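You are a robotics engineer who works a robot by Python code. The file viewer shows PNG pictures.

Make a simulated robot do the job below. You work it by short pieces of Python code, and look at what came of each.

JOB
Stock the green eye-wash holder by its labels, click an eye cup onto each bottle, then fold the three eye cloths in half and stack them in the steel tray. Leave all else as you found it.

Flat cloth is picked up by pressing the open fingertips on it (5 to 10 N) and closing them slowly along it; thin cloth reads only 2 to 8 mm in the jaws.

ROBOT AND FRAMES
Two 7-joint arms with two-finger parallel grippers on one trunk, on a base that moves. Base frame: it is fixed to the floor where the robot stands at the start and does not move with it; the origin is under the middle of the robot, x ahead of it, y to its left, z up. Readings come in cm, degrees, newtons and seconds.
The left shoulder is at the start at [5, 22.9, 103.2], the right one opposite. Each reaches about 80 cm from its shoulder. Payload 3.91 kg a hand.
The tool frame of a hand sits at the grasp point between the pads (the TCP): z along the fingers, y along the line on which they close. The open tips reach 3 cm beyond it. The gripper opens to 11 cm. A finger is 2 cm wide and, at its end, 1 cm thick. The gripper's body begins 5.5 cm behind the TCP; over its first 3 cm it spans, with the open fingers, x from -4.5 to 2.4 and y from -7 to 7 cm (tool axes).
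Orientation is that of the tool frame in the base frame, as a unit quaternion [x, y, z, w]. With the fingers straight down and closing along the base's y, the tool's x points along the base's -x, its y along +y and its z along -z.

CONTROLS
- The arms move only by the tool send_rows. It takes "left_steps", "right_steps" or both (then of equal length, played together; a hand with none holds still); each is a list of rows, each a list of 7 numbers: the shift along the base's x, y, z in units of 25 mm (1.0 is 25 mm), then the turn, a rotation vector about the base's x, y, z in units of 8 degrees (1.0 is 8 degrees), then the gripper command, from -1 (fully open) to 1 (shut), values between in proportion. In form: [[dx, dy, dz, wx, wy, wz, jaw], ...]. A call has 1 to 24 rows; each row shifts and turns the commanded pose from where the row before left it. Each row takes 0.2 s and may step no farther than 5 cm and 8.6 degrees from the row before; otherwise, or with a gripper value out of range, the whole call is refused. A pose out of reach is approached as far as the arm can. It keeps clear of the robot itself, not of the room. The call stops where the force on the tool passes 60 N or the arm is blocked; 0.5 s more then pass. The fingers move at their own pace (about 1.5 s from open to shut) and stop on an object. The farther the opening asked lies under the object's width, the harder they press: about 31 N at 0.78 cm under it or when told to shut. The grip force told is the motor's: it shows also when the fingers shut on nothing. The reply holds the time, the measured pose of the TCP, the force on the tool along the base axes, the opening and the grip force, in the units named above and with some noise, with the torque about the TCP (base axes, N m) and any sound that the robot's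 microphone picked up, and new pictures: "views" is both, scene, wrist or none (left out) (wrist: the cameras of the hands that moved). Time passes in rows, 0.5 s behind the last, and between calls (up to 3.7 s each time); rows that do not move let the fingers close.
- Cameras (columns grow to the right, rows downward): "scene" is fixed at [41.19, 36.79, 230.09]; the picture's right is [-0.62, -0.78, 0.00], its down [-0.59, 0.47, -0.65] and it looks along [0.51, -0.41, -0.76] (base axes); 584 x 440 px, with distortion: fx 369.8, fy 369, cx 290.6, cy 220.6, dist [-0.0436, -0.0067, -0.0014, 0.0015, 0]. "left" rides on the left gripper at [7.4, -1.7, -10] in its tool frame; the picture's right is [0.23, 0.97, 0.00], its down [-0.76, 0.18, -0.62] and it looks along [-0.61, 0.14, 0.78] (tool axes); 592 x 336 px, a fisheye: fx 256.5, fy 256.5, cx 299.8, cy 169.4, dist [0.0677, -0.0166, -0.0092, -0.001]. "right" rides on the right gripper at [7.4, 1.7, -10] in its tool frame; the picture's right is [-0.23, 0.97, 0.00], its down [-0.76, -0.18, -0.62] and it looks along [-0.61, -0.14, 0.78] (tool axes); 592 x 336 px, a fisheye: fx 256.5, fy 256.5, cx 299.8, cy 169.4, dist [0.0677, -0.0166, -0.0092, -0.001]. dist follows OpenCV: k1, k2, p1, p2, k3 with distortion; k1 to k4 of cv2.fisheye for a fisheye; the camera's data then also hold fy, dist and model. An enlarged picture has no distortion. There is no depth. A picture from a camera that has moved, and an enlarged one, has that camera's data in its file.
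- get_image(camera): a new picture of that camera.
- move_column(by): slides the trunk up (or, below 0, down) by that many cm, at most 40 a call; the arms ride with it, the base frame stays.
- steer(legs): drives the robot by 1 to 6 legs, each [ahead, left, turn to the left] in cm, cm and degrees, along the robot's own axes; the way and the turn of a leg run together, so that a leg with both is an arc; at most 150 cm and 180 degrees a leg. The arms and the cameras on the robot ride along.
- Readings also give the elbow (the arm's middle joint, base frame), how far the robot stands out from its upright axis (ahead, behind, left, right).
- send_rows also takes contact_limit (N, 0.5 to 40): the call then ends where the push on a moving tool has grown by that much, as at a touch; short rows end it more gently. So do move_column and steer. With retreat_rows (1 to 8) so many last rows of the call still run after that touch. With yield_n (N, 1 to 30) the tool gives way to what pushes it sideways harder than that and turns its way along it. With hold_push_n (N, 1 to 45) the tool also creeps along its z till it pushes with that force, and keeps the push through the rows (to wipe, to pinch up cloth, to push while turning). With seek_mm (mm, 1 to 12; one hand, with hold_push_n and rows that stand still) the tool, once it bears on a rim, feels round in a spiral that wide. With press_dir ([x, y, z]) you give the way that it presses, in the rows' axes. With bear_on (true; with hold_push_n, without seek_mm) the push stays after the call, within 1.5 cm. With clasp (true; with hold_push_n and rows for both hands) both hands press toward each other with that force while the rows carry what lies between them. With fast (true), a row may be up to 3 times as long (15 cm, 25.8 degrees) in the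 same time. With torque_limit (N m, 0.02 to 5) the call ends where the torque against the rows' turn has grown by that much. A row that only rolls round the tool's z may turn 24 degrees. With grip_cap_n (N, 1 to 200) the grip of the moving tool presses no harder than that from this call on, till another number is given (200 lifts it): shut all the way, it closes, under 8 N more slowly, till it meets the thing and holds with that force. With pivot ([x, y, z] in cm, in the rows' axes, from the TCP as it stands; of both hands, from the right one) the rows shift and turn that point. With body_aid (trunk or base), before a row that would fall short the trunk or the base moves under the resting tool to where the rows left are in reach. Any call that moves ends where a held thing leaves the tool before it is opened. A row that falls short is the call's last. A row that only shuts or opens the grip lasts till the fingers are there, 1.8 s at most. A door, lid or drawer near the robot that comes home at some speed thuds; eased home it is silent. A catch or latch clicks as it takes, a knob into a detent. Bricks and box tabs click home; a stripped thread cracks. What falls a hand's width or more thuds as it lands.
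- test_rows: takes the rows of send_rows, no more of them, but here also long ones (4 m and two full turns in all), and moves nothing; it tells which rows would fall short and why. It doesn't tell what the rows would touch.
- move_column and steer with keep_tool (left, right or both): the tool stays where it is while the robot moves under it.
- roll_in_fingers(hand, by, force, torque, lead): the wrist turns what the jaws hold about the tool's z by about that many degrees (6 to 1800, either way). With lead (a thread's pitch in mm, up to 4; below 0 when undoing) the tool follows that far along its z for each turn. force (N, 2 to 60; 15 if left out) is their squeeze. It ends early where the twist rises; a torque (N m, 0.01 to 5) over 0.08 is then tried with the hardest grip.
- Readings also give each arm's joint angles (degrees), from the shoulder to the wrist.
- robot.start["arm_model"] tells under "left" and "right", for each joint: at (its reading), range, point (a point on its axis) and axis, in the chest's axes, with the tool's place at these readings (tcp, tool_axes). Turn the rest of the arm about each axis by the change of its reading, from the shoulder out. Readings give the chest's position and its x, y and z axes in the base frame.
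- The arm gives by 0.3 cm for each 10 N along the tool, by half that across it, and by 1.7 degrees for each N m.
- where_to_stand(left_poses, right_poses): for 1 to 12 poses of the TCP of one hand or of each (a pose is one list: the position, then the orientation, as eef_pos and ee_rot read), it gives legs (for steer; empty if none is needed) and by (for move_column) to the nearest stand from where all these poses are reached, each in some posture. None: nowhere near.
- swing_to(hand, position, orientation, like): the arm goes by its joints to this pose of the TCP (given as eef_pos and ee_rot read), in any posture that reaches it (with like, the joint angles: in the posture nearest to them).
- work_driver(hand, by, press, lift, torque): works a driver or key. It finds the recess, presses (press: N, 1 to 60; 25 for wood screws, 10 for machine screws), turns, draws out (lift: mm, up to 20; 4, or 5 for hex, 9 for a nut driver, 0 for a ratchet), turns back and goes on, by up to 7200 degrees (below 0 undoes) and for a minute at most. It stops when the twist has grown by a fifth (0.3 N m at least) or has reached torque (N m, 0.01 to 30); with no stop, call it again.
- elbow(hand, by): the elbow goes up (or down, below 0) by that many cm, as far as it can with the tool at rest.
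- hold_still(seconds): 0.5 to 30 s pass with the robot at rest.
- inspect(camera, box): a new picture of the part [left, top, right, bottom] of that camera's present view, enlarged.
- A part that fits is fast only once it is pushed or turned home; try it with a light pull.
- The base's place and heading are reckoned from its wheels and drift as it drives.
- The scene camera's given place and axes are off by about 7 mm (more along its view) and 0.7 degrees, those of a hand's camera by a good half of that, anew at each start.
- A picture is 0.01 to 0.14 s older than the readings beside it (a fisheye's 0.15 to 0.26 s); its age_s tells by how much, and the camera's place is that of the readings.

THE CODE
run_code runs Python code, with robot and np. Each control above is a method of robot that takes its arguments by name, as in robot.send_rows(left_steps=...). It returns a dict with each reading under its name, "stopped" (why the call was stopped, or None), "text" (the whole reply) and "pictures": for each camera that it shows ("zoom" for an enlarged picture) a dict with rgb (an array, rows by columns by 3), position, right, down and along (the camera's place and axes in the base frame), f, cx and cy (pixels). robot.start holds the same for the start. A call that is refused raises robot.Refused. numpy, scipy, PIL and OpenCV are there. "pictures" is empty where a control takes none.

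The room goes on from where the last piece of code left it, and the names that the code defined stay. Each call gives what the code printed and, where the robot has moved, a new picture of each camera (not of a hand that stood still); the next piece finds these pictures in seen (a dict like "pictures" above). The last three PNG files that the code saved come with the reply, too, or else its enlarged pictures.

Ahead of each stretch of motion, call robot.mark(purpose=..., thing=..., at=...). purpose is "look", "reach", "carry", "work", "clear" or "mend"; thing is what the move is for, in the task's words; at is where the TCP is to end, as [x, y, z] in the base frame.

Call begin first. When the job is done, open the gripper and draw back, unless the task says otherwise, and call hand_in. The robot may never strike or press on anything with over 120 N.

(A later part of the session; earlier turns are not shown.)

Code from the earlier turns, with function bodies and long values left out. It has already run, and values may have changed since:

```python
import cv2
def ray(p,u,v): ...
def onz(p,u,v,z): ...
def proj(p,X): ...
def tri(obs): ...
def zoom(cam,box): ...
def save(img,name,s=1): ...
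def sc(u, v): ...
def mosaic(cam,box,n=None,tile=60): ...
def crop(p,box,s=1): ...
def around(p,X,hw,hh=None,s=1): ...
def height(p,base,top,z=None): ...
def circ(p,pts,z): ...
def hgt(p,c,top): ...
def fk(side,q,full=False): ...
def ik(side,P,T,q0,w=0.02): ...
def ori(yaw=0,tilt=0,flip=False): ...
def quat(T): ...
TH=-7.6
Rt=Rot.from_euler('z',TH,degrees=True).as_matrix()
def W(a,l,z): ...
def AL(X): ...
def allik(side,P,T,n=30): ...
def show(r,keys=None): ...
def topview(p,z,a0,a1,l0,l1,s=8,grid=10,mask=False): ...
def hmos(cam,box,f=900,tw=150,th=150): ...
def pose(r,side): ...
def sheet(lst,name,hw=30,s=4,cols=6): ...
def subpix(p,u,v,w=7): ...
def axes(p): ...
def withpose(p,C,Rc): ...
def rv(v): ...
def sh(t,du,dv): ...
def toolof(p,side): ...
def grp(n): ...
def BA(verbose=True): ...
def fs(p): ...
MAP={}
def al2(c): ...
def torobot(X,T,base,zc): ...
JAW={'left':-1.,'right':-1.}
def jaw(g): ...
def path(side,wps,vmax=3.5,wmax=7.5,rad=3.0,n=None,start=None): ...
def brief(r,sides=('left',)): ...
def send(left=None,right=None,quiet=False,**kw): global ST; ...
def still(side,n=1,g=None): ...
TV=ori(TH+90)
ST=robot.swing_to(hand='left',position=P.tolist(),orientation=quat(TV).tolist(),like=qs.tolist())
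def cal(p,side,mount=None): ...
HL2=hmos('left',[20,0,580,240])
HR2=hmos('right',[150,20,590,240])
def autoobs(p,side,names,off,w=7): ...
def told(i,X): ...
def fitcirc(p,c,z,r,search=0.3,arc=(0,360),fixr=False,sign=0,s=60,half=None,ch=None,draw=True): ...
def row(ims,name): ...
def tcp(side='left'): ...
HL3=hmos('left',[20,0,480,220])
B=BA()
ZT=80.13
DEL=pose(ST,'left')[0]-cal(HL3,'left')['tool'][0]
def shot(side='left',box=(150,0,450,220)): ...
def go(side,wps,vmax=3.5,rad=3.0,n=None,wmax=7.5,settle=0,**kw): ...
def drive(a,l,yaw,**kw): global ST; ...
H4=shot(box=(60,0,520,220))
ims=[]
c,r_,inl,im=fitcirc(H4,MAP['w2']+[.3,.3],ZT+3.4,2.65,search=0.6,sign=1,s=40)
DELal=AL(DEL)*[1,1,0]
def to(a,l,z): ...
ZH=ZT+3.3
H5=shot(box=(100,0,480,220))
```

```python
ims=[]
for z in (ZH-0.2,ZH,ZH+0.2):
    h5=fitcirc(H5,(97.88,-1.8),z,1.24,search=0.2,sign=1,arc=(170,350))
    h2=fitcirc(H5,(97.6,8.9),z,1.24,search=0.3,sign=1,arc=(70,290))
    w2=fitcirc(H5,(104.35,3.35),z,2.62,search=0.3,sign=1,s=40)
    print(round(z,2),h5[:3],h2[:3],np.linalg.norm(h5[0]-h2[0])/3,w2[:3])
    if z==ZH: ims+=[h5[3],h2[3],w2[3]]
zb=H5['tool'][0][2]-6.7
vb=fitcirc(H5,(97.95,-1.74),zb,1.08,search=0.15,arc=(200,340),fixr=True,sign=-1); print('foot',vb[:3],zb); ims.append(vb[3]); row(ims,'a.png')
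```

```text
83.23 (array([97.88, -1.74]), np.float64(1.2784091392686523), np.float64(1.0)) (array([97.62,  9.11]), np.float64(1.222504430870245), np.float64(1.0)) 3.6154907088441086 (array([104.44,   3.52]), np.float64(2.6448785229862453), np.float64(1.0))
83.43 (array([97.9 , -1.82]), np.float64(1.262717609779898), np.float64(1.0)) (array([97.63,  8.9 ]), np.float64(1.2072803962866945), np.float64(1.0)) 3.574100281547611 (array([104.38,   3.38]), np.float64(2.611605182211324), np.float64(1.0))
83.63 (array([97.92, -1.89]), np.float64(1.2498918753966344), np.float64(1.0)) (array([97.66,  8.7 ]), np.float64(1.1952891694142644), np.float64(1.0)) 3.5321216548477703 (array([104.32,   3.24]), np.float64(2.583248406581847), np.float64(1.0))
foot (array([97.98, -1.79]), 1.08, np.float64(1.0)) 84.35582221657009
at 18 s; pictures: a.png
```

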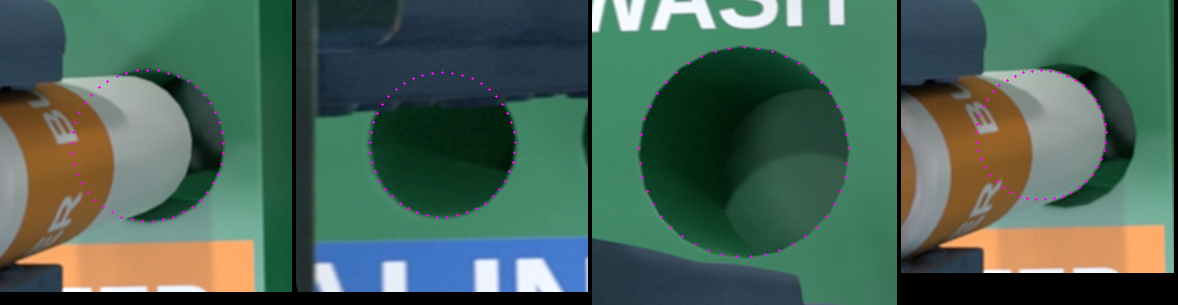

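```python
ZH=83.3
def down(side,dxy,dz,lim=5,step=0.45,**kw):
    """small sideways correction (a,l) in the first row, then straight down till touch"""
    n=int(np.ceil(dz/step)); d=W(dxy[0],dxy[1],0)/2.5; j=JAW[side]
    R_=[[0,0,-dz/n/2.5,0,0,0,j] for i in range(n)]; R_[0][0],R_[0][1]=float(d[0]),float(d[1])
    return send(**{side:R_},contact_limit=lim,**kw)
down('left',(-0.09,0.02),4.1,lim=4)
print('foot z',tcp()[2]-6.7)
```

```text
left al [97.92 -1.69 87.59] z-axis [-0.  0. -1.] yaw 89.9 F [0.2, 0.3, 0.9] M [0.0, 0.02, 0.0] gap 2.07 grip 18.1 elbow z 110.29
  stopped: stopped in row 10 (left hand): the force on the tool changed by as much as was asked; the commanded pose now lies on the row's line, as far along as the tool got ["left joints allow a turn about the tool's z of: [150.0, -190.0]", "stopped in row 10 (left hand): the force on the tool changed by as much as was asked; the commanded pose now lies on the row's line, as far along as the tool got"]
foot z 80.89
at 21 s; pictures: scene, left
```

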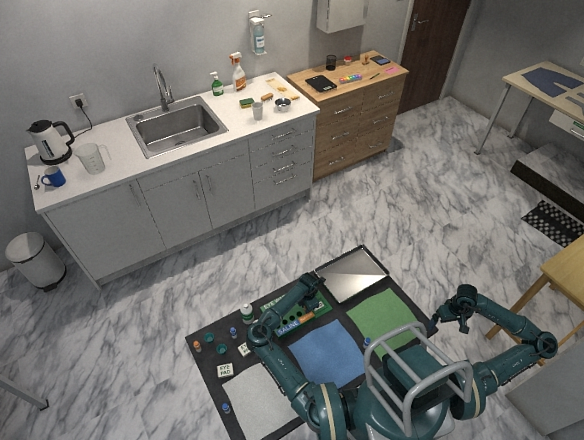

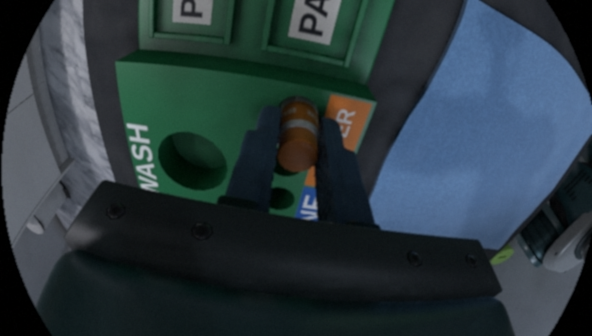

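```python
def brief(r,sides=('left',)):
    for s in sides:
        P,T=pose(r,s); print(s,'al',AL(P),'zax',(Rt.T@T[:,2]).round(3).tolist(),'yaw %.1f'%(np.degrees(np.arctan2(-T[1,0],-T[0,0]))-TH),'F',r[s+'_ft_force'],'M',r[s+'_wrist_torque'],'gap',r[s+'_finger_gap'],'grip',r[s+'_grip_force'],'elbow z',r[s+'_elbow'][2])
    known=('time_s','left_','right_','trunk travel','robot x','stands out','chest ','left joints allow','right joints allow')
    ex=[l[:230] for l in r['text'].split('\n') if not l.startswith(known)]
    if ex: print('   ',ex)
def m2t(p):
    th=np.radians(1.0); d=np.array(p)-MAP['h5']; return np.array([97.89,-1.77])+np.array([[np.cos(th),-np.sin(th)],[np.sin(th),np.cos(th)]])@d
ZF=80.85
def up(side,dz): return pose(ST,side)[0]+[0,0,dz]
robot.mark(purpose='clear',thing='buffer vial',at=up('left',5.5).tolist())
send(left=still('left',1,4.4),quiet=True)
t=m2t(MAP['B3'])
robot.mark(purpose='reach',thing='saline vial',at=to(*t,ZT+6.7).tolist())
go('left',[(up('left',6),None,None),(to(*t,ZT+12.2),TV,None)],rad=2,settle=2)
def findvial(guess):
    H=shot(); tl=AL(H['tool'][0])
    # coarse: colour blob of the cap top near the guess
    best=None
    for dx in (-.6,0,.6):
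        for dy in (-.6,0,.6):
            f=fitcirc(H,np.array(guess)+[dx,dy],ZT+6.55,0.93,search=0.3,arc=(-10,190),fixr=True)
            if best is None or f[2]>best[2]: best=f
    top=fitcirc(H,best[0],ZT+6.55,0.93,search=0.12,arc=(-10,190),fixr=True)
    ft=fitcirc(H,top[0]+[0,-.05],ZT,1.08,search=0.2,arc=(195,345),fixr=True,sign=-1)
    print('top',top[0],top[2],'foot',ft[0],ft[2],'tool',tl); row([top[3],ft[3]],'a.png'); return top[0],ft[0],tl
vt,vf,tl=findvial(t)
```

```text
left al [ 72.83 -15.57  92.3 ] zax [0.006, 0.0, -1.0] yaw 89.9 F [0.2, 0.0, -0.1] M [0.0, 0.02, 0.0] gap 4.37 grip 0.1 elbow z 113.51
top [ 72.64 -15.4 ] 0.86 foot [ 72.55 -15.53] 1.0 tool [ 72.7  -15.46  92.3 ]
at 24 s; pictures: scene, left, a.png
```

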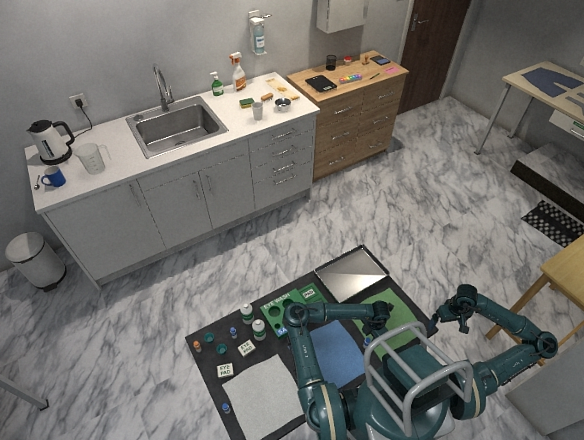

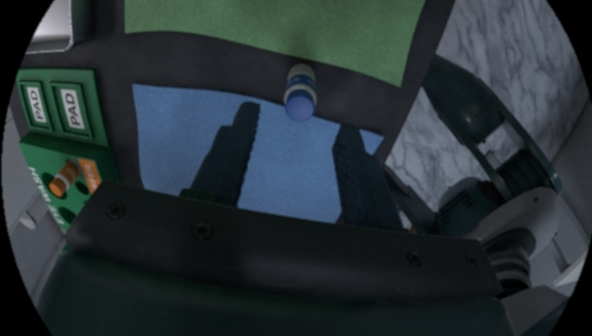

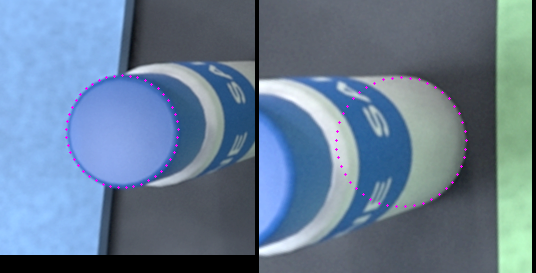

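```python
HOLE={n:m2t(MAP[n]) for n in ('h1','h2','h3','h4','h5','w1','w2')}
def pickvial(c,thing):
    robot.mark(purpose='reach',thing=thing,at=to(*c,ZT+6.75).tolist())
    go('left',[(to(*c,ZT+6.75),TV,None)],vmax=2.2,settle=1,quiet=True)
    send(left=still('left',1,0),grip_cap_n=18)
    return tcp()[2]-ZT
def overhole(n,L,thing,via=[]):
    h=HOLE[n]; robot.mark(purpose='carry',thing=thing,at=to(*h,ZF+L).tolist())
    go('left',via+[(to(h[0],h[1]+.1,ZH+1.0+L),TV,None)],rad=3,settle=2)
    H=shot(box=(100,0,480,220)); tl=AL(H['tool'][0])
    hh=fitcirc(H,h,ZH,1.26,search=0.3,sign=1,arc=(175,350),fixr=True)
    vb=fitcirc(H,tl[:2]+[0,-.1],tl[2]-L,1.08,search=0.25,arc=(205,335),fixr=True,sign=-1)
    print('hole',hh[0],hh[2],'(expected',h,') foot',vb[0],vb[2],'tool',tl,'corr',hh[0]-vb[0]); row([hh[3],vb[3]],'a.png')
    return hh[0]-vb[0]
L=pickvial((vt+vf)/2,'saline vial')
h=HOLE['h1']
corr=overhole('h1',L,'saline vial',via=[(up('left',5),None,None),(to(h[0]-3,h[1]-3,ZH+2.5+L),None,None)])
```

```text
left al [ 72.77 -15.56  86.89] zax [-0.007, -0.002, -1.0] yaw 90.1 F [-0.1, 0.0, 0.1] M [0.0, -0.01, 0.0] gap 2.07 grip 16.1 elbow z 110.5
left al [97.69 12.66 91.05] zax [0.003, -0.003, -1.0] yaw 90.1 F [-0.1, -0.1, -0.1] M [0.01, 0.0, 0.0] gap 2.07 grip 15.7 elbow z 111.58
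hole [97.71 12.72] 0.9545454545454546 (expected [97.55 12.67] ) foot [97.62 12.69] 1.0 tool [97.57 12.78 91.04] corr [0.09 0.03]
at 30 s; pictures: scene, left, a.png
```

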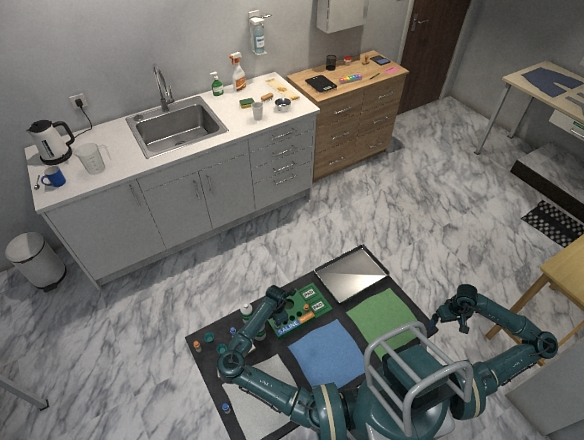

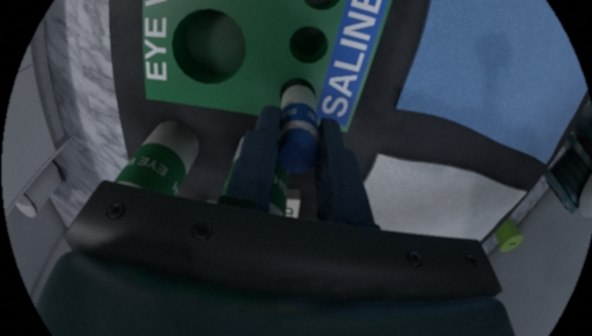

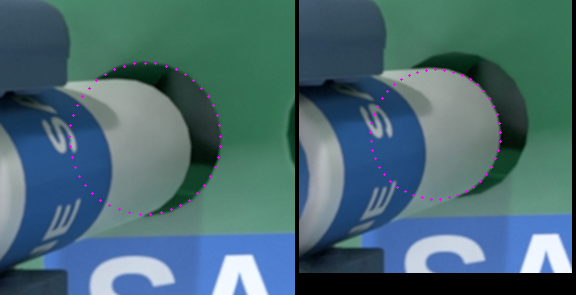

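```python
def seatvial(corr,L,thing):
    assert np.linalg.norm(corr)<0.4
    down('left',corr,tcp()[2]-L-ZF+0.45,lim=4)
    fz=tcp()[2]-L; print('foot z',fz)
    assert abs(fz-ZF)<0.3
    robot.mark(purpose='clear',thing=thing,at=up('left',5.5).tolist())
    send(left=still('left',1,4.4),quiet=True)
def tgo(side,wps,**kw):
    R_=path(side,wps,**{k:v for k,v in kw.items() if k in ('vmax','rad','n','wmax')}); t=robot.test_rows(**{side+'_steps':R_[:24]}); print(len(R_),'rows;',t['text'][:300]); return t
seatvial(corr,L,'saline vial')
t=m2t(MAP['B2'])
wps=[(up('left',6),None,None),(to(89,16,ZT+13.5),None,None),(to(*t,ZT+12.2),TV,None)]
tt=tgo('left',wps,rad=3); print(tt.keys())
```

```text
left al [97.76 12.63 87.63] zax [0.003, -0.003, -1.0] yaw 90.1 F [0.0, -0.1, 0.9] M [0.01, 0.01, 0.0] gap 2.07 grip 15.6 elbow z 110.3
    ["stopped in row 9 (left hand): the force on the tool changed by as much as was asked; the commanded pose now lies on the row's line, as far along as the tool got"]
foot z 80.86999999999999
14 rows; every row is in reach
dict_keys(['stopped', 'text', 'every row is in reach', 'pictures'])
at 33 s; pictures: scene, left
```

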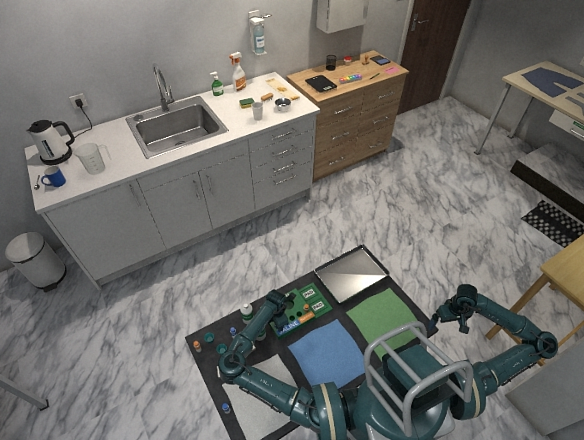

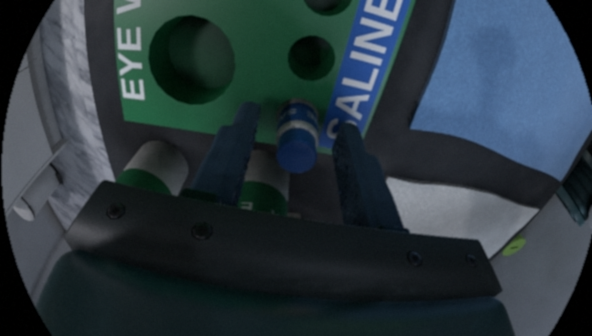

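```python
robot.mark(purpose='reach',thing='saline vial',at=to(*t,ZT+6.7).tolist())
go('left',wps,rad=2.5,settle=2); print(ST['left_joint angles'])
vt,vf,tl=findvial(t)
```

```text
left al [78.58 44.81 92.34] zax [0.005, 0.006, -1.0] yaw 90.1 F [0.0, -0.1, 0.0] M [0.02, 0.0, 0.0] gap 4.37 grip 0.0 elbow z 107.51
[99.1, 125.9, -91.9, 120.8, -92.2, 97.2, -74.2]
top [78.87 45.09] 0.96 foot [78.9  45.03] 1.0 tool [78.48 44.94 92.34]
at 37 s; pictures: scene, left, a.png
```

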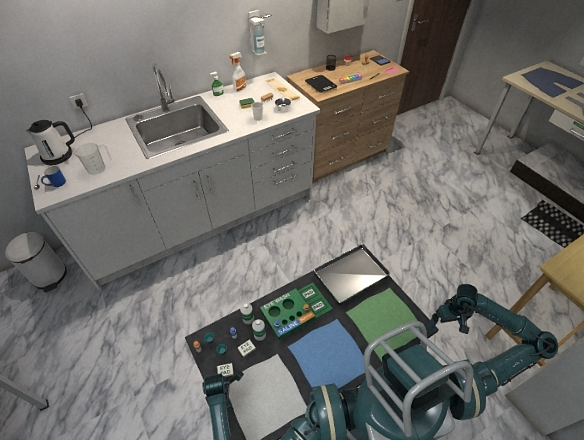

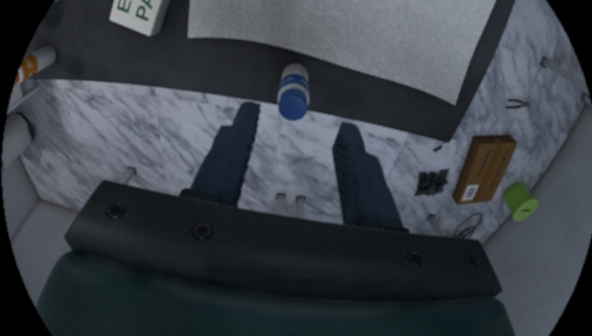

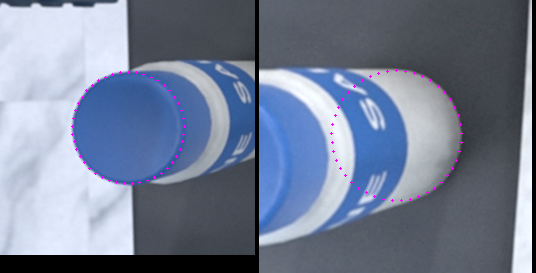

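```python
L=pickvial((vt+vf)/2,'saline vial')
HOLE['h2']=HOLE['h2']+[0.1,0.03]; h=HOLE['h2']
corr=overhole('h2',L,'saline vial',via=[(up('left',4.5),None,None),(to(h[0]-7,h[1]+1.5,ZH+2.5+L),None,None)])
```

```text
left al [79.03 44.95 86.79] zax [-0.001, -0.007, -1.0] yaw 90.1 F [0.1, -0.1, 0.2] M [0.0, -0.01, 0.0] gap 2.07 grip 16.0 elbow z 107.41
left al [97.87  9.05 91.08] zax [-0.003, 0.005, -1.0] yaw 90.1 F [0.0, 0.1, -0.3] M [-0.02, 0.0, 0.0] gap 2.07 grip 16.0 elbow z 112.0
hole [97.76  9.15] 0.9545454545454546 (expected [97.72  9.12] ) foot [97.7   9.17] 1.0 tool [97.75  9.16 91.09] corr [ 0.06 -0.02]
at 43 s; pictures: scene, left, a.png
```

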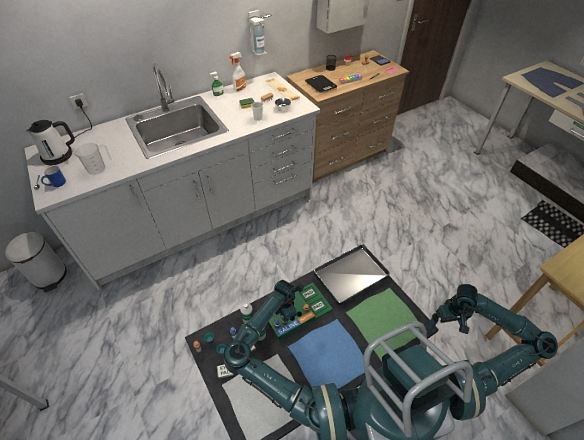

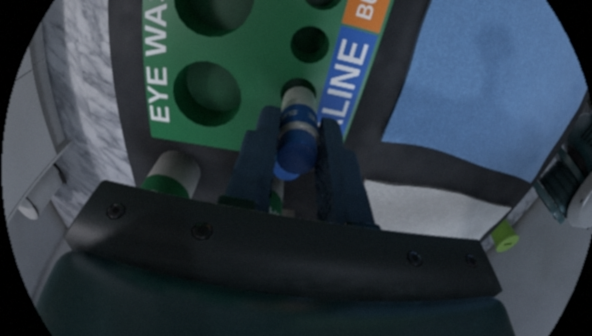

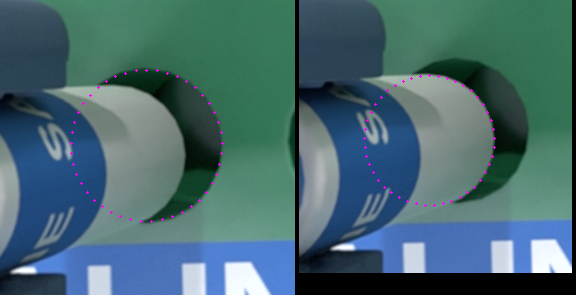

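```python
seatvial(corr,L,'saline vial')
t=m2t(MAP['B1'])+[0.25,0.05]
robot.mark(purpose='reach',thing='saline vial',at=to(*t,ZT+6.7).tolist())
wps=[(up('left',7),None,None),(to(99.5,14,98),None,None),(to(t[0]-.5,t[1]-2,98),None,None),(to(*t,ZT+12.4),TV,None)]
tgo('left',wps,rad=2.5)
go('left',wps,rad=2.5,settle=2)
vt,vf,tl=findvial(t)
```

```text
left al [97.91  8.98 87.49] zax [-0.002, 0.007, -1.0] yaw 90.1 F [-0.1, 0.1, 0.9] M [0.0, -0.02, 0.0] gap 2.07 grip 15.4 elbow z 110.6
    ["stopped in row 9 (left hand): the force on the tool changed by as much as was asked; the commanded pose now lies on the row's line, as far along as the tool got"]
foot z 80.82999999999998
11 rows; every row is in reach
left al [104.53  30.06  92.52] zax [0.002, -0.004, -1.0] yaw 90.1 F [-0.2, -0.2, 0.2] M [0.03, -0.03, 0.0] gap 4.37 grip 0.1 elbow z 111.3
top [104.41  30.01] 0.98 foot [104.43  29.93] 1.0 tool [104.41  30.16  92.54]
at 49 s; pictures: scene, left, a.png
```

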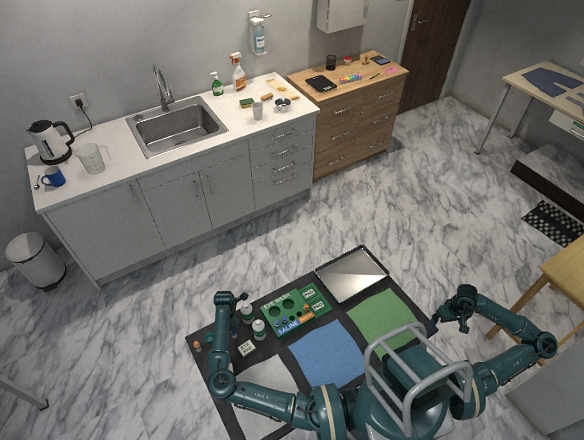

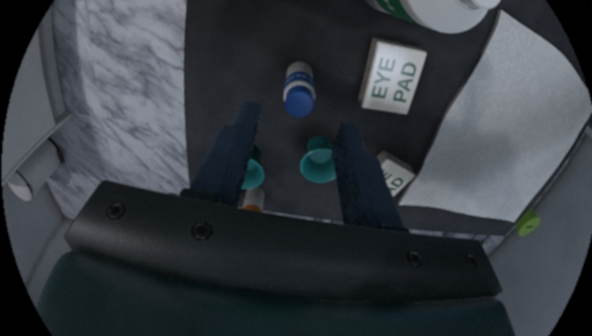

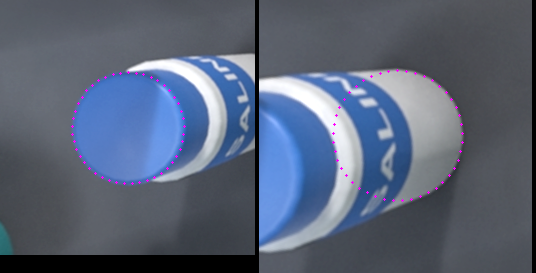

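```python
H6=shot(box=(200,0,540,230)); save(H6['rgb'],'a.png')
SC=B['cams'][0]
zs1=fs(zoom('scene',[205,280,275,340]))
im=zs1['rgb'].copy()
P,T=pose(ST,'left'); 
save(im,'b.png',1.6)
zr=cal(zoom('right',[520,40,592,150]),'right') if False else None
zs2=fs(zoom('scene',[420,275,490,340])); save(zs2['rgb'],'c.png',1.6)
```

```text
at 49 s; pictures: a.png, b.png, c.png
```

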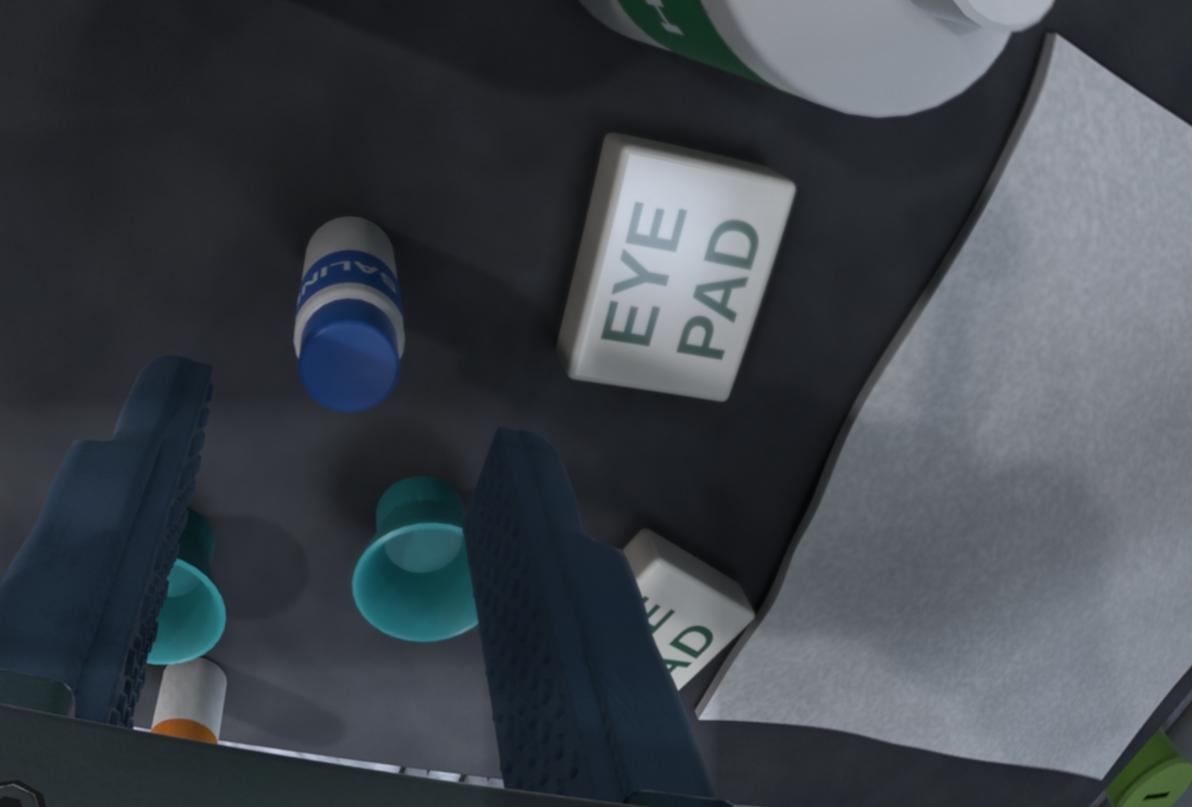

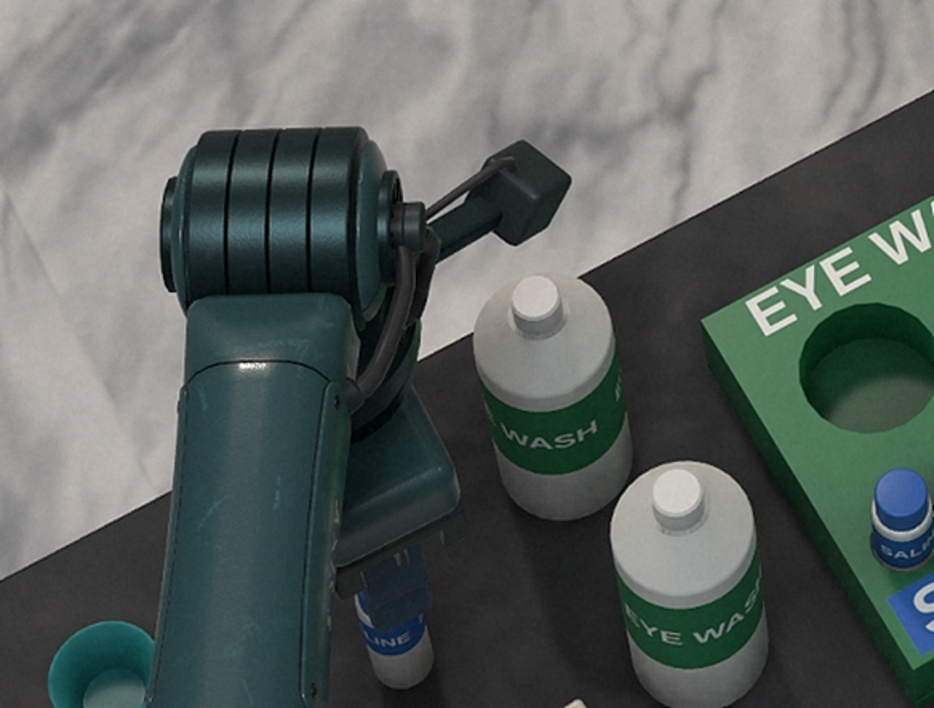

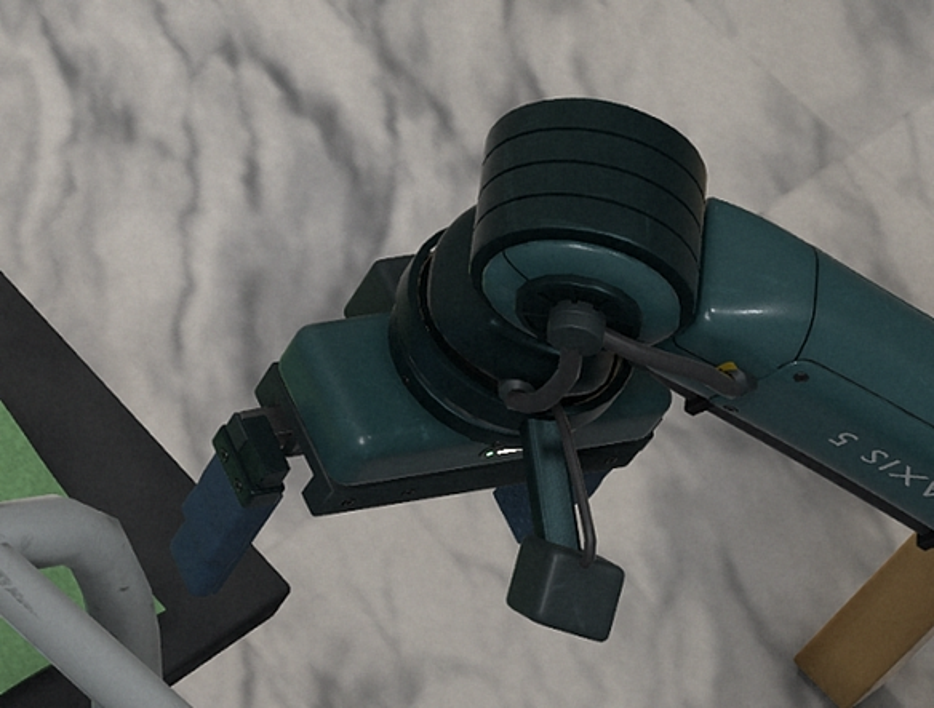

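```python
L=pickvial((vt+vf)/2,'saline vial')
HOLE['h3']=HOLE['h3']+[0.08,0.03]; h=HOLE['h3']
corr=overhole('h3',L,'saline vial',via=[(up('left',14),None,None),(to(100,14,101),None,None),(to(h[0]+.3,h[1]+.3,ZF+6.6+2+L),None,None)])
```

```text
left al [104.54  29.84  86.89] zax [0.0, 0.0, -1.0] yaw 89.7 F [0.1, 0.1, 0.3] M [-0.02, 0.02, 0.0] gap 2.09 grip 15.7 elbow z 109.81
left al [97.91  5.52 91.01] zax [-0.004, -0.002, -1.0] yaw 90.2 F [0.1, 0.0, -0.1] M [0.0, 0.01, 0.0] gap 2.09 grip 15.7 elbow z 111.81
hole [97.73  5.51] 1.0 (expected [97.8   5.49] ) foot [97.75  5.62] 1.0 tool [97.79  5.62 91.04] corr [-0.01 -0.11]
at 55 s; pictures: scene, left, a.png
```

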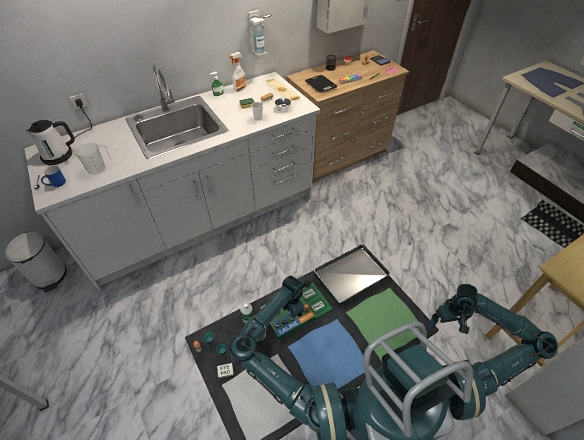

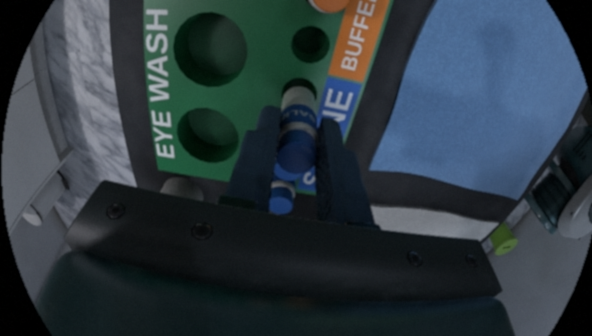

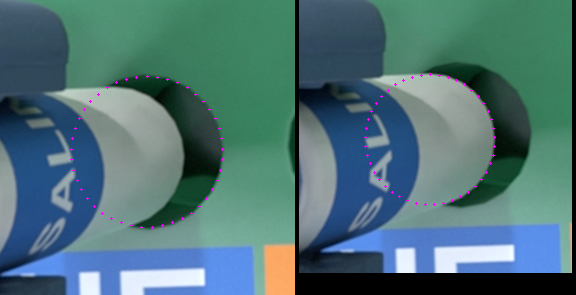

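```python
H7=shot(box=(100,0,480,220))
for n,r0,s_ in (('h4',1.25,60),('w1',2.63,40),('w2',2.63,40)):
    f=fitcirc(H7,HOLE[n]+[.05,0],ZH,r0,search=0.3,sign=1,s=s_); print(n,f[:3]); HOLE[n]=f[0]
seatvial(corr,L,'saline vial')
t=m2t(MAP['O1'])+[0.3,0.0]
robot.mark(purpose='reach',thing='buffer vial',at=to(*t,ZT+6.7).tolist())
wps=[(up('left',7),None,None),(to(99.5,13,98),None,None),(to(103,29,98),None,None),(to(*t,ZT+12.4),TV,None)]
assert 'every row is in' in tgo('left',wps,rad=2.5)['text']
go('left',wps,rad=2.5,settle=2)
vt,vf,tl=findvial(t)
```

```text
h4 (array([97.86,  1.89]), np.float64(1.262916098012757), np.float64(1.0))
w1 (array([104.21,  10.62]), np.float64(2.630676204155929), np.float64(1.0))
w2 (array([104.47,   3.6 ]), np.float64(2.6555569399053205), np.float64(1.0))
left al [97.91  5.37 87.68] zax [-0.004, -0.002, -1.0] yaw 90.2 F [0.0, 0.3, 0.8] M [0.01, -0.02, 0.0] gap 2.09 grip 15.6 elbow z 110.4
    ["stopped in row 9 (left hand): the force on the tool changed by as much as was asked; the commanded pose now lies on the row's line, as far along as the tool got"]
foot z 80.92
15 rows; every row is in reach
left al [106.44  45.27  92.51] zax [0.0, 0.0, -1.0] yaw 89.6 F [-0.1, -0.2, -0.1] M [0.03, -0.01, 0.0] gap 4.37 grip 0.1 elbow z 110.9
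top [106.37  45.45] 0.98 foot [106.4   45.41] 1.0 tool [106.32  45.39  92.52]
at 61 s; pictures: scene, left, a.png
```

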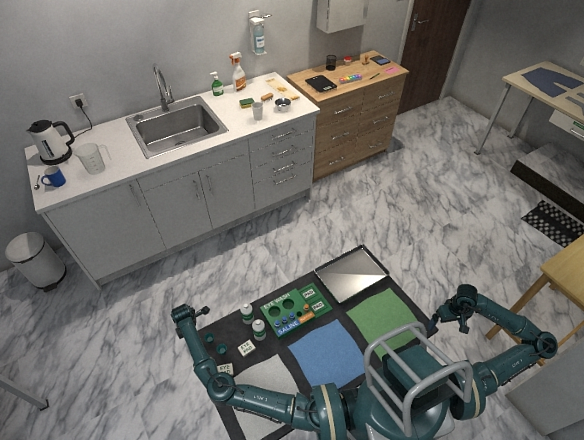

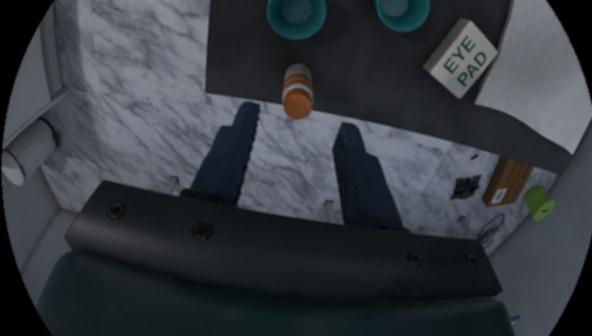

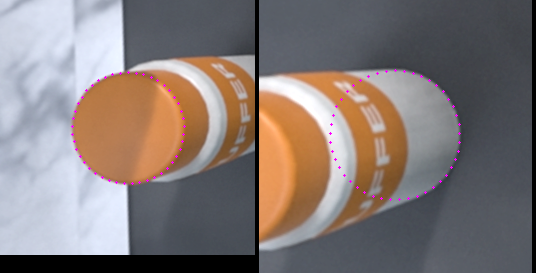

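```python
H8=shot(box=(220,0,540,140))
L=pickvial((vt+vf)/2,'buffer vial')
h=HOLE['h4']
corr=overhole('h4',L,'buffer vial',via=[(up('left',7),None,None),(to(103.5,31,101),None,None),(to(100,14,101),None,None),(to(h[0]+.2,h[1]+.1,ZF+6.6+3+L),None,None)])
save(H8['rgb'],'b.png')
```

```text
left al [106.55  45.35  86.9 ] zax [0.001, 0.002, -1.0] yaw 90.2 F [0.0, 0.0, 0.2] M [0.01, 0.0, 0.0] gap 2.09 grip 17.3 elbow z 109.2
left al [97.91  1.86 91.07] zax [0.002, -0.001, -1.0] yaw 90.3 F [-0.1, 0.0, 0.0] M [0.0, -0.02, 0.0] gap 2.09 grip 17.6 elbow z 111.52
hole [97.81  1.88] 0.9545454545454546 (expected [97.86  1.89] ) foot [97.75  1.87] 1.0 tool [97.79  1.99 91.06] corr [0.06 0.02]
at 68 s; pictures: scene, left, a.png, b.png
```

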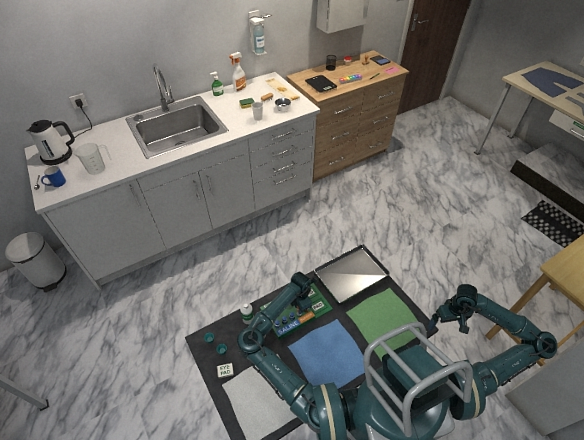

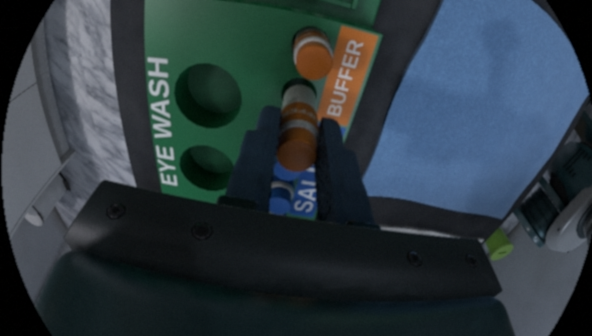

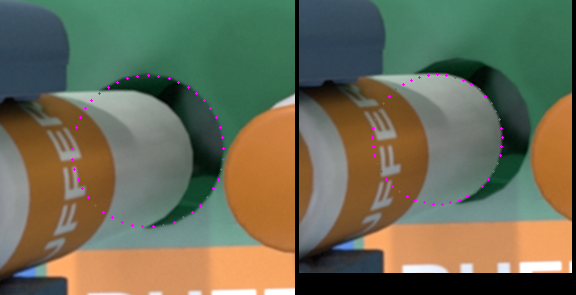

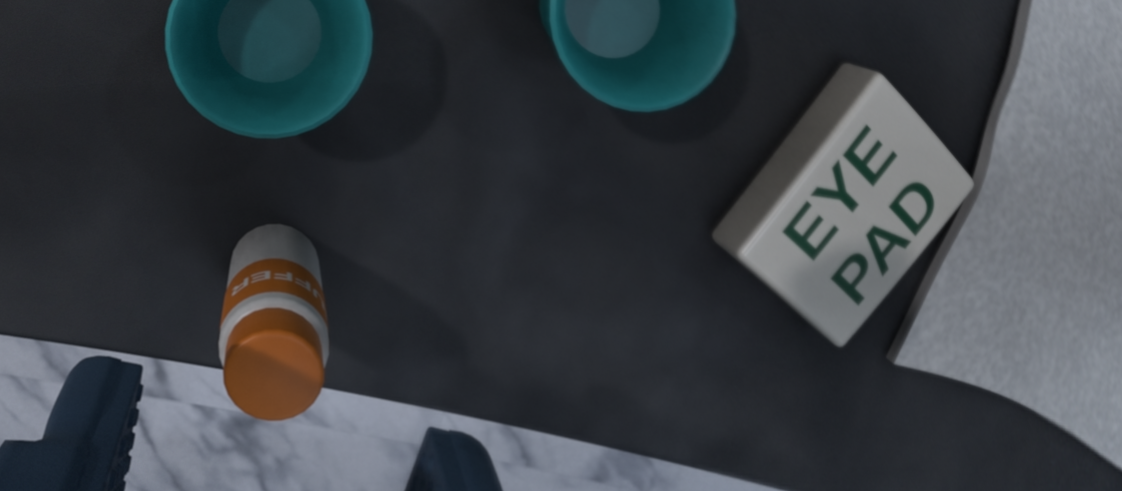

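```python
seatvial(corr,L,'buffer vial')
t=m2t(MAP['bot2'])+[0.2,0.05]
robot.mark(purpose='reach',thing='eye-wash bottle',at=to(*t,ZT+10.2).tolist())
wps=[(up('left',6.5),None,None),(to(98.6,12,97),None,7.4),(to(*t,ZT+16.8),TV,None)]
go('left',wps,rad=2.5,settle=2)
H=shot(); save(H['rgb'],'b.png'); print(AL(H['tool'][0]))
top=fitcirc(H,t,ZT+12.35,0.75,search=0.4,arc=(-10,190)); ft=fitcirc(H,t,ZT,2.5,search=0.4,arc=(200,340),fixr=True,sign=-1,s=40)
print(top[:3],ft[:3]); row([top[3],ft[3]],'a.png')
```

```text
left al [97.99  1.89 87.72] zax [0.002, -0.001, -1.0] yaw 90.3 F [-0.2, 0.2, 1.0] M [0.01, -0.02, 0.0] gap 2.07 grip 17.6 elbow z 110.29
    ["stopped in row 9 (left hand): the force on the tool changed by as much as was asked; the commanded pose now lies on the row's line, as far along as the tool got"]
foot z 80.94999999999999
left al [99.62 20.31 96.87] zax [0.004, -0.001, -1.0] yaw 89.6 F [-0.1, -0.1, 0.0] M [0.01, -0.02, 0.0] gap 7.36 grip 0.0 elbow z 112.29
[99.51 20.45 96.87]
(array([99.41, 20.68]), np.float64(0.9067711342005831), np.float64(0.42)) (array([99.39, 20.38]), 2.5, np.float64(0.9428571428571428))
at 73 s; pictures: scene, left, b.png, a.png
```

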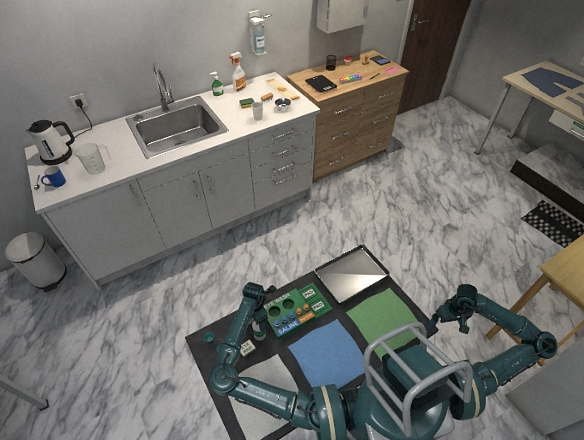

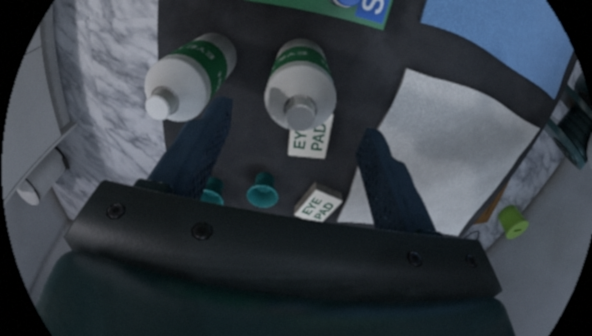

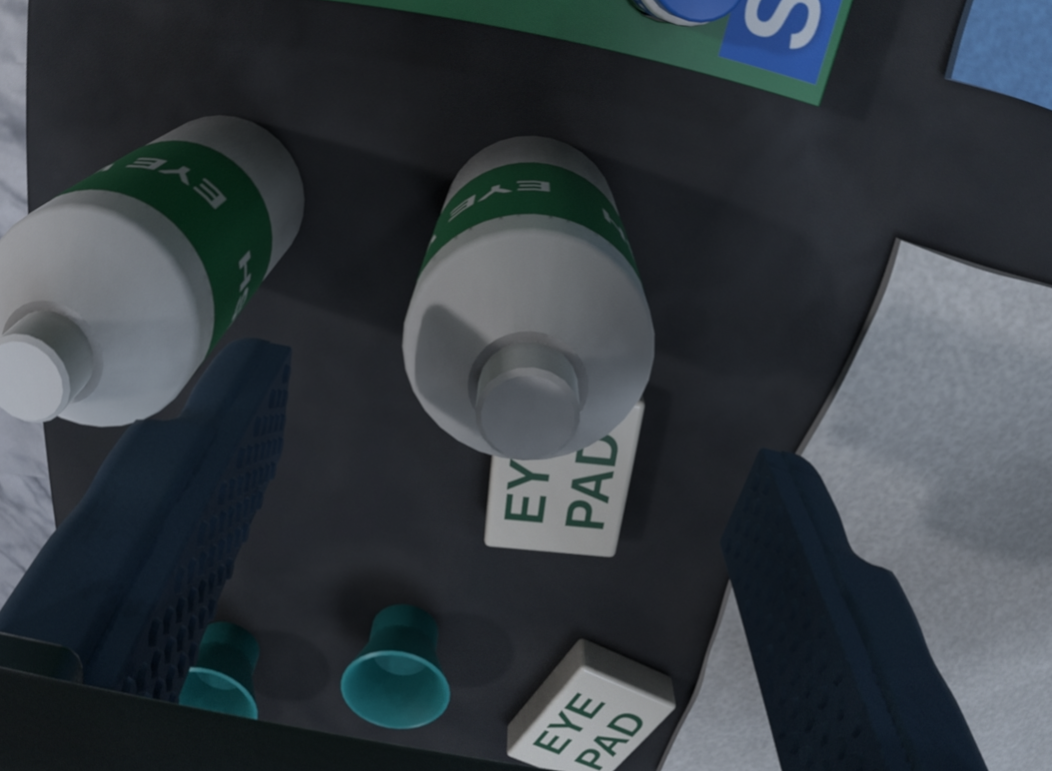

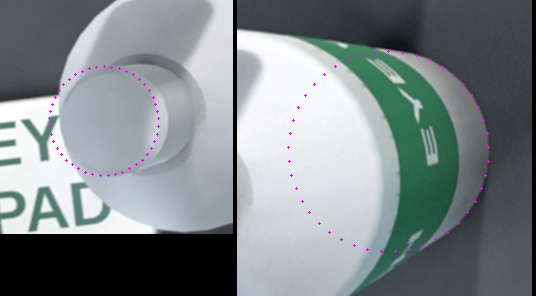

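```python
H9=H
def rings(p,lst,s=1,col=(255,0,255)):
    im=np.ascontiguousarray((255*(p['rgb']/255.)**0.7).astype(np.uint8)); im=cv2.resize(im,None,fx=s,fy=s,interpolation=cv2.INTER_CUBIC)
    for c,z,r in lst:
        th=np.radians(np.arange(0,360,10)); uv=proj(p,np.c_[c[0]+r*np.cos(th),c[1]+r*np.sin(th),np.full(len(th),z)]@Rt.T)
        for u,v in uv: cv2.circle(im,(int(round((u+.5)*s-.5)),int(round((v+.5)*s-.5))),1,col,-1)
    return im
b1=fitcirc(H9,(108.3,21.4),ZT,2.5,search=0.4,arc=(150,290),fixr=True,sign=-1,s=40); print(b1[:3])
b2=np.array([99.39,20.38]); b1=b1[0]
prof=[(0,2.5),(9.3,2.5),(11.0,1.1),(12.35,0.85)]
q=crop(H9,[0,90,700,500]); a=rings(q,[(c,ZT+z,r) for c in (b1,b2) for z,r in prof],s=1.6)
q2=crop(cal(HR2,'right'),[1250,530,1543,771]); q3=crop(cal(HL2,'left'),[0,200,320,560])
save(a,'a.png')
row([rings(q2,[(MAP['bot2']+[.45,.15],ZT+z,r) for z,r in prof],s=2.5),rings(q3,[(MAP['bot2']+[.5,.35],ZT+z,r) for z,r in prof],s=1.7)],'b.png')
```

```text
(array([108.47,  21.42]), 2.5, np.float64(1.0))
at 73 s; pictures: a.png, b.png
```

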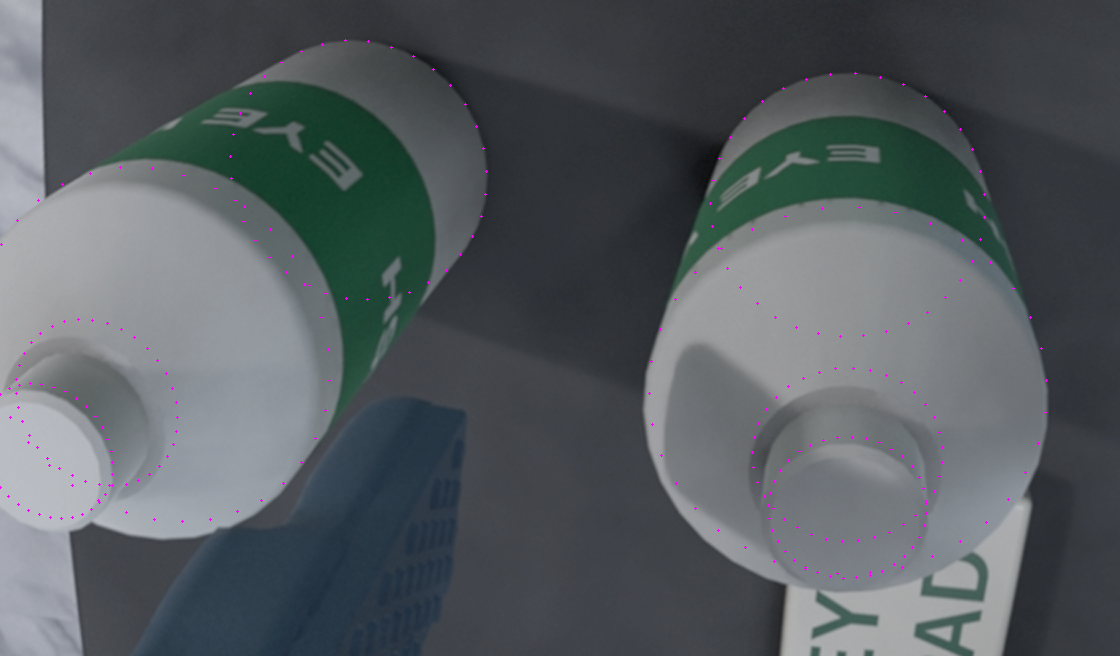

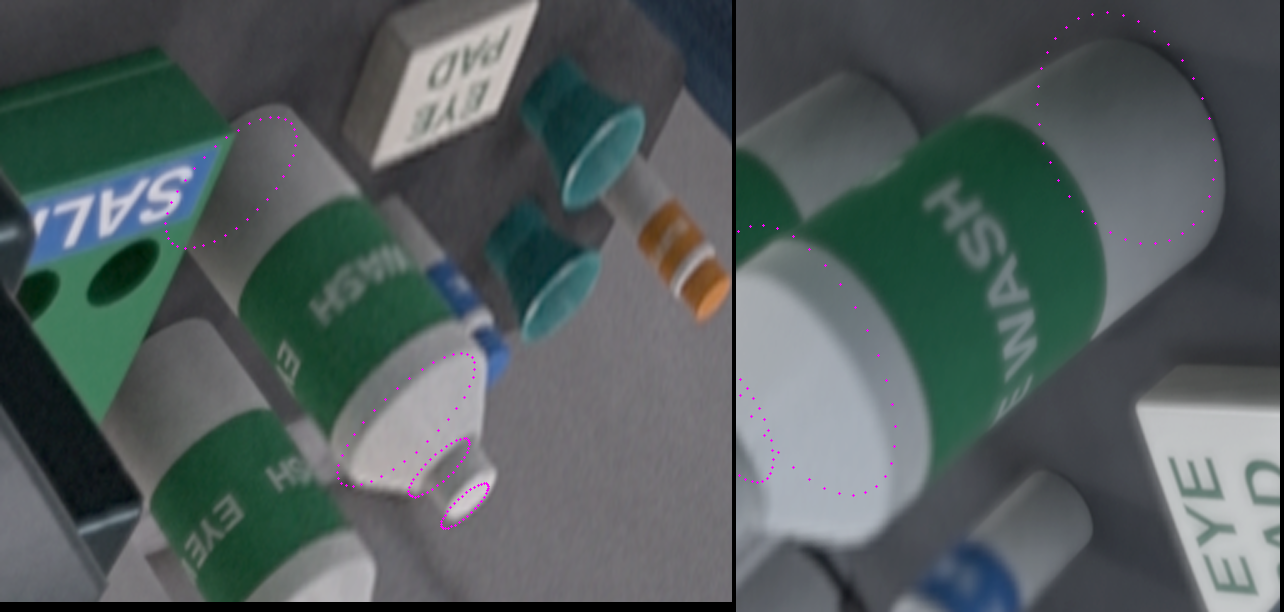

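```python
def pickbottle(c):
    robot.mark(purpose='reach',thing='eye-wash bottle',at=to(*c,ZT+10).tolist())
    go('left',[(to(*c,ZT+10),TV,None)],vmax=2.2,settle=1,quiet=True)
    send(left=still('left',1,0),grip_cap_n=18)
    return tcp()[2]-ZT
def overwell(n,L,via=[]):
    h=HOLE[n]; robot.mark(purpose='carry',thing='eye-wash bottle',at=to(*h,ZF+L).tolist())
    go('left',via+[(to(h[0],h[1],ZH+1.0+L),TV,None)],rad=2,vmax=2.5,settle=2)
    H=shot(box=(100,0,480,220)); tl=AL(H['tool'][0])
    hh=fitcirc(H,h,ZH,2.65,search=0.2,sign=1,arc=(215,325),fixr=True,s=50)
    vb=fitcirc(H,tl[:2],tl[2]-L,2.5,search=0.25,arc=(215,325),fixr=True,sign=-1,s=50)
    print('hole',hh[0],hh[2],'(expected',h,') foot',vb[0],vb[2],'tool',tl,'corr',hh[0]-vb[0]); row([hh[3],vb[3]],'a.png')
    return hh[0]-vb[0],H
L=pickbottle(b2+[0,.03])
corr,H=overwell('w1',L,via=[(up('left',4.5),None,None),(to(103.2,15.5,ZH+2+L),None,None)])
```

```text
left al [99.52 20.26 90.14] zax [-0.006, 0.005, -1.0] yaw 90.2 F [-0.5, 0.1, 0.0] M [0.0, -0.03, 0.0] gap 4.91 grip 16.6 elbow z 110.4
left al [104.35  10.52  94.24] zax [0.002, -0.004, -1.0] yaw 90.2 F [-0.1, 0.1, -2.1] M [-0.02, -0.01, 0.01] gap 4.91 grip 15.8 elbow z 112.18
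hole [104.34  10.46] 1.0 (expected [104.21  10.62] ) foot [104.26  10.59] 1.0 tool [104.23  10.66  94.25] corr [ 0.08 -0.13]
at 78 s; pictures: scene, left, a.png
```

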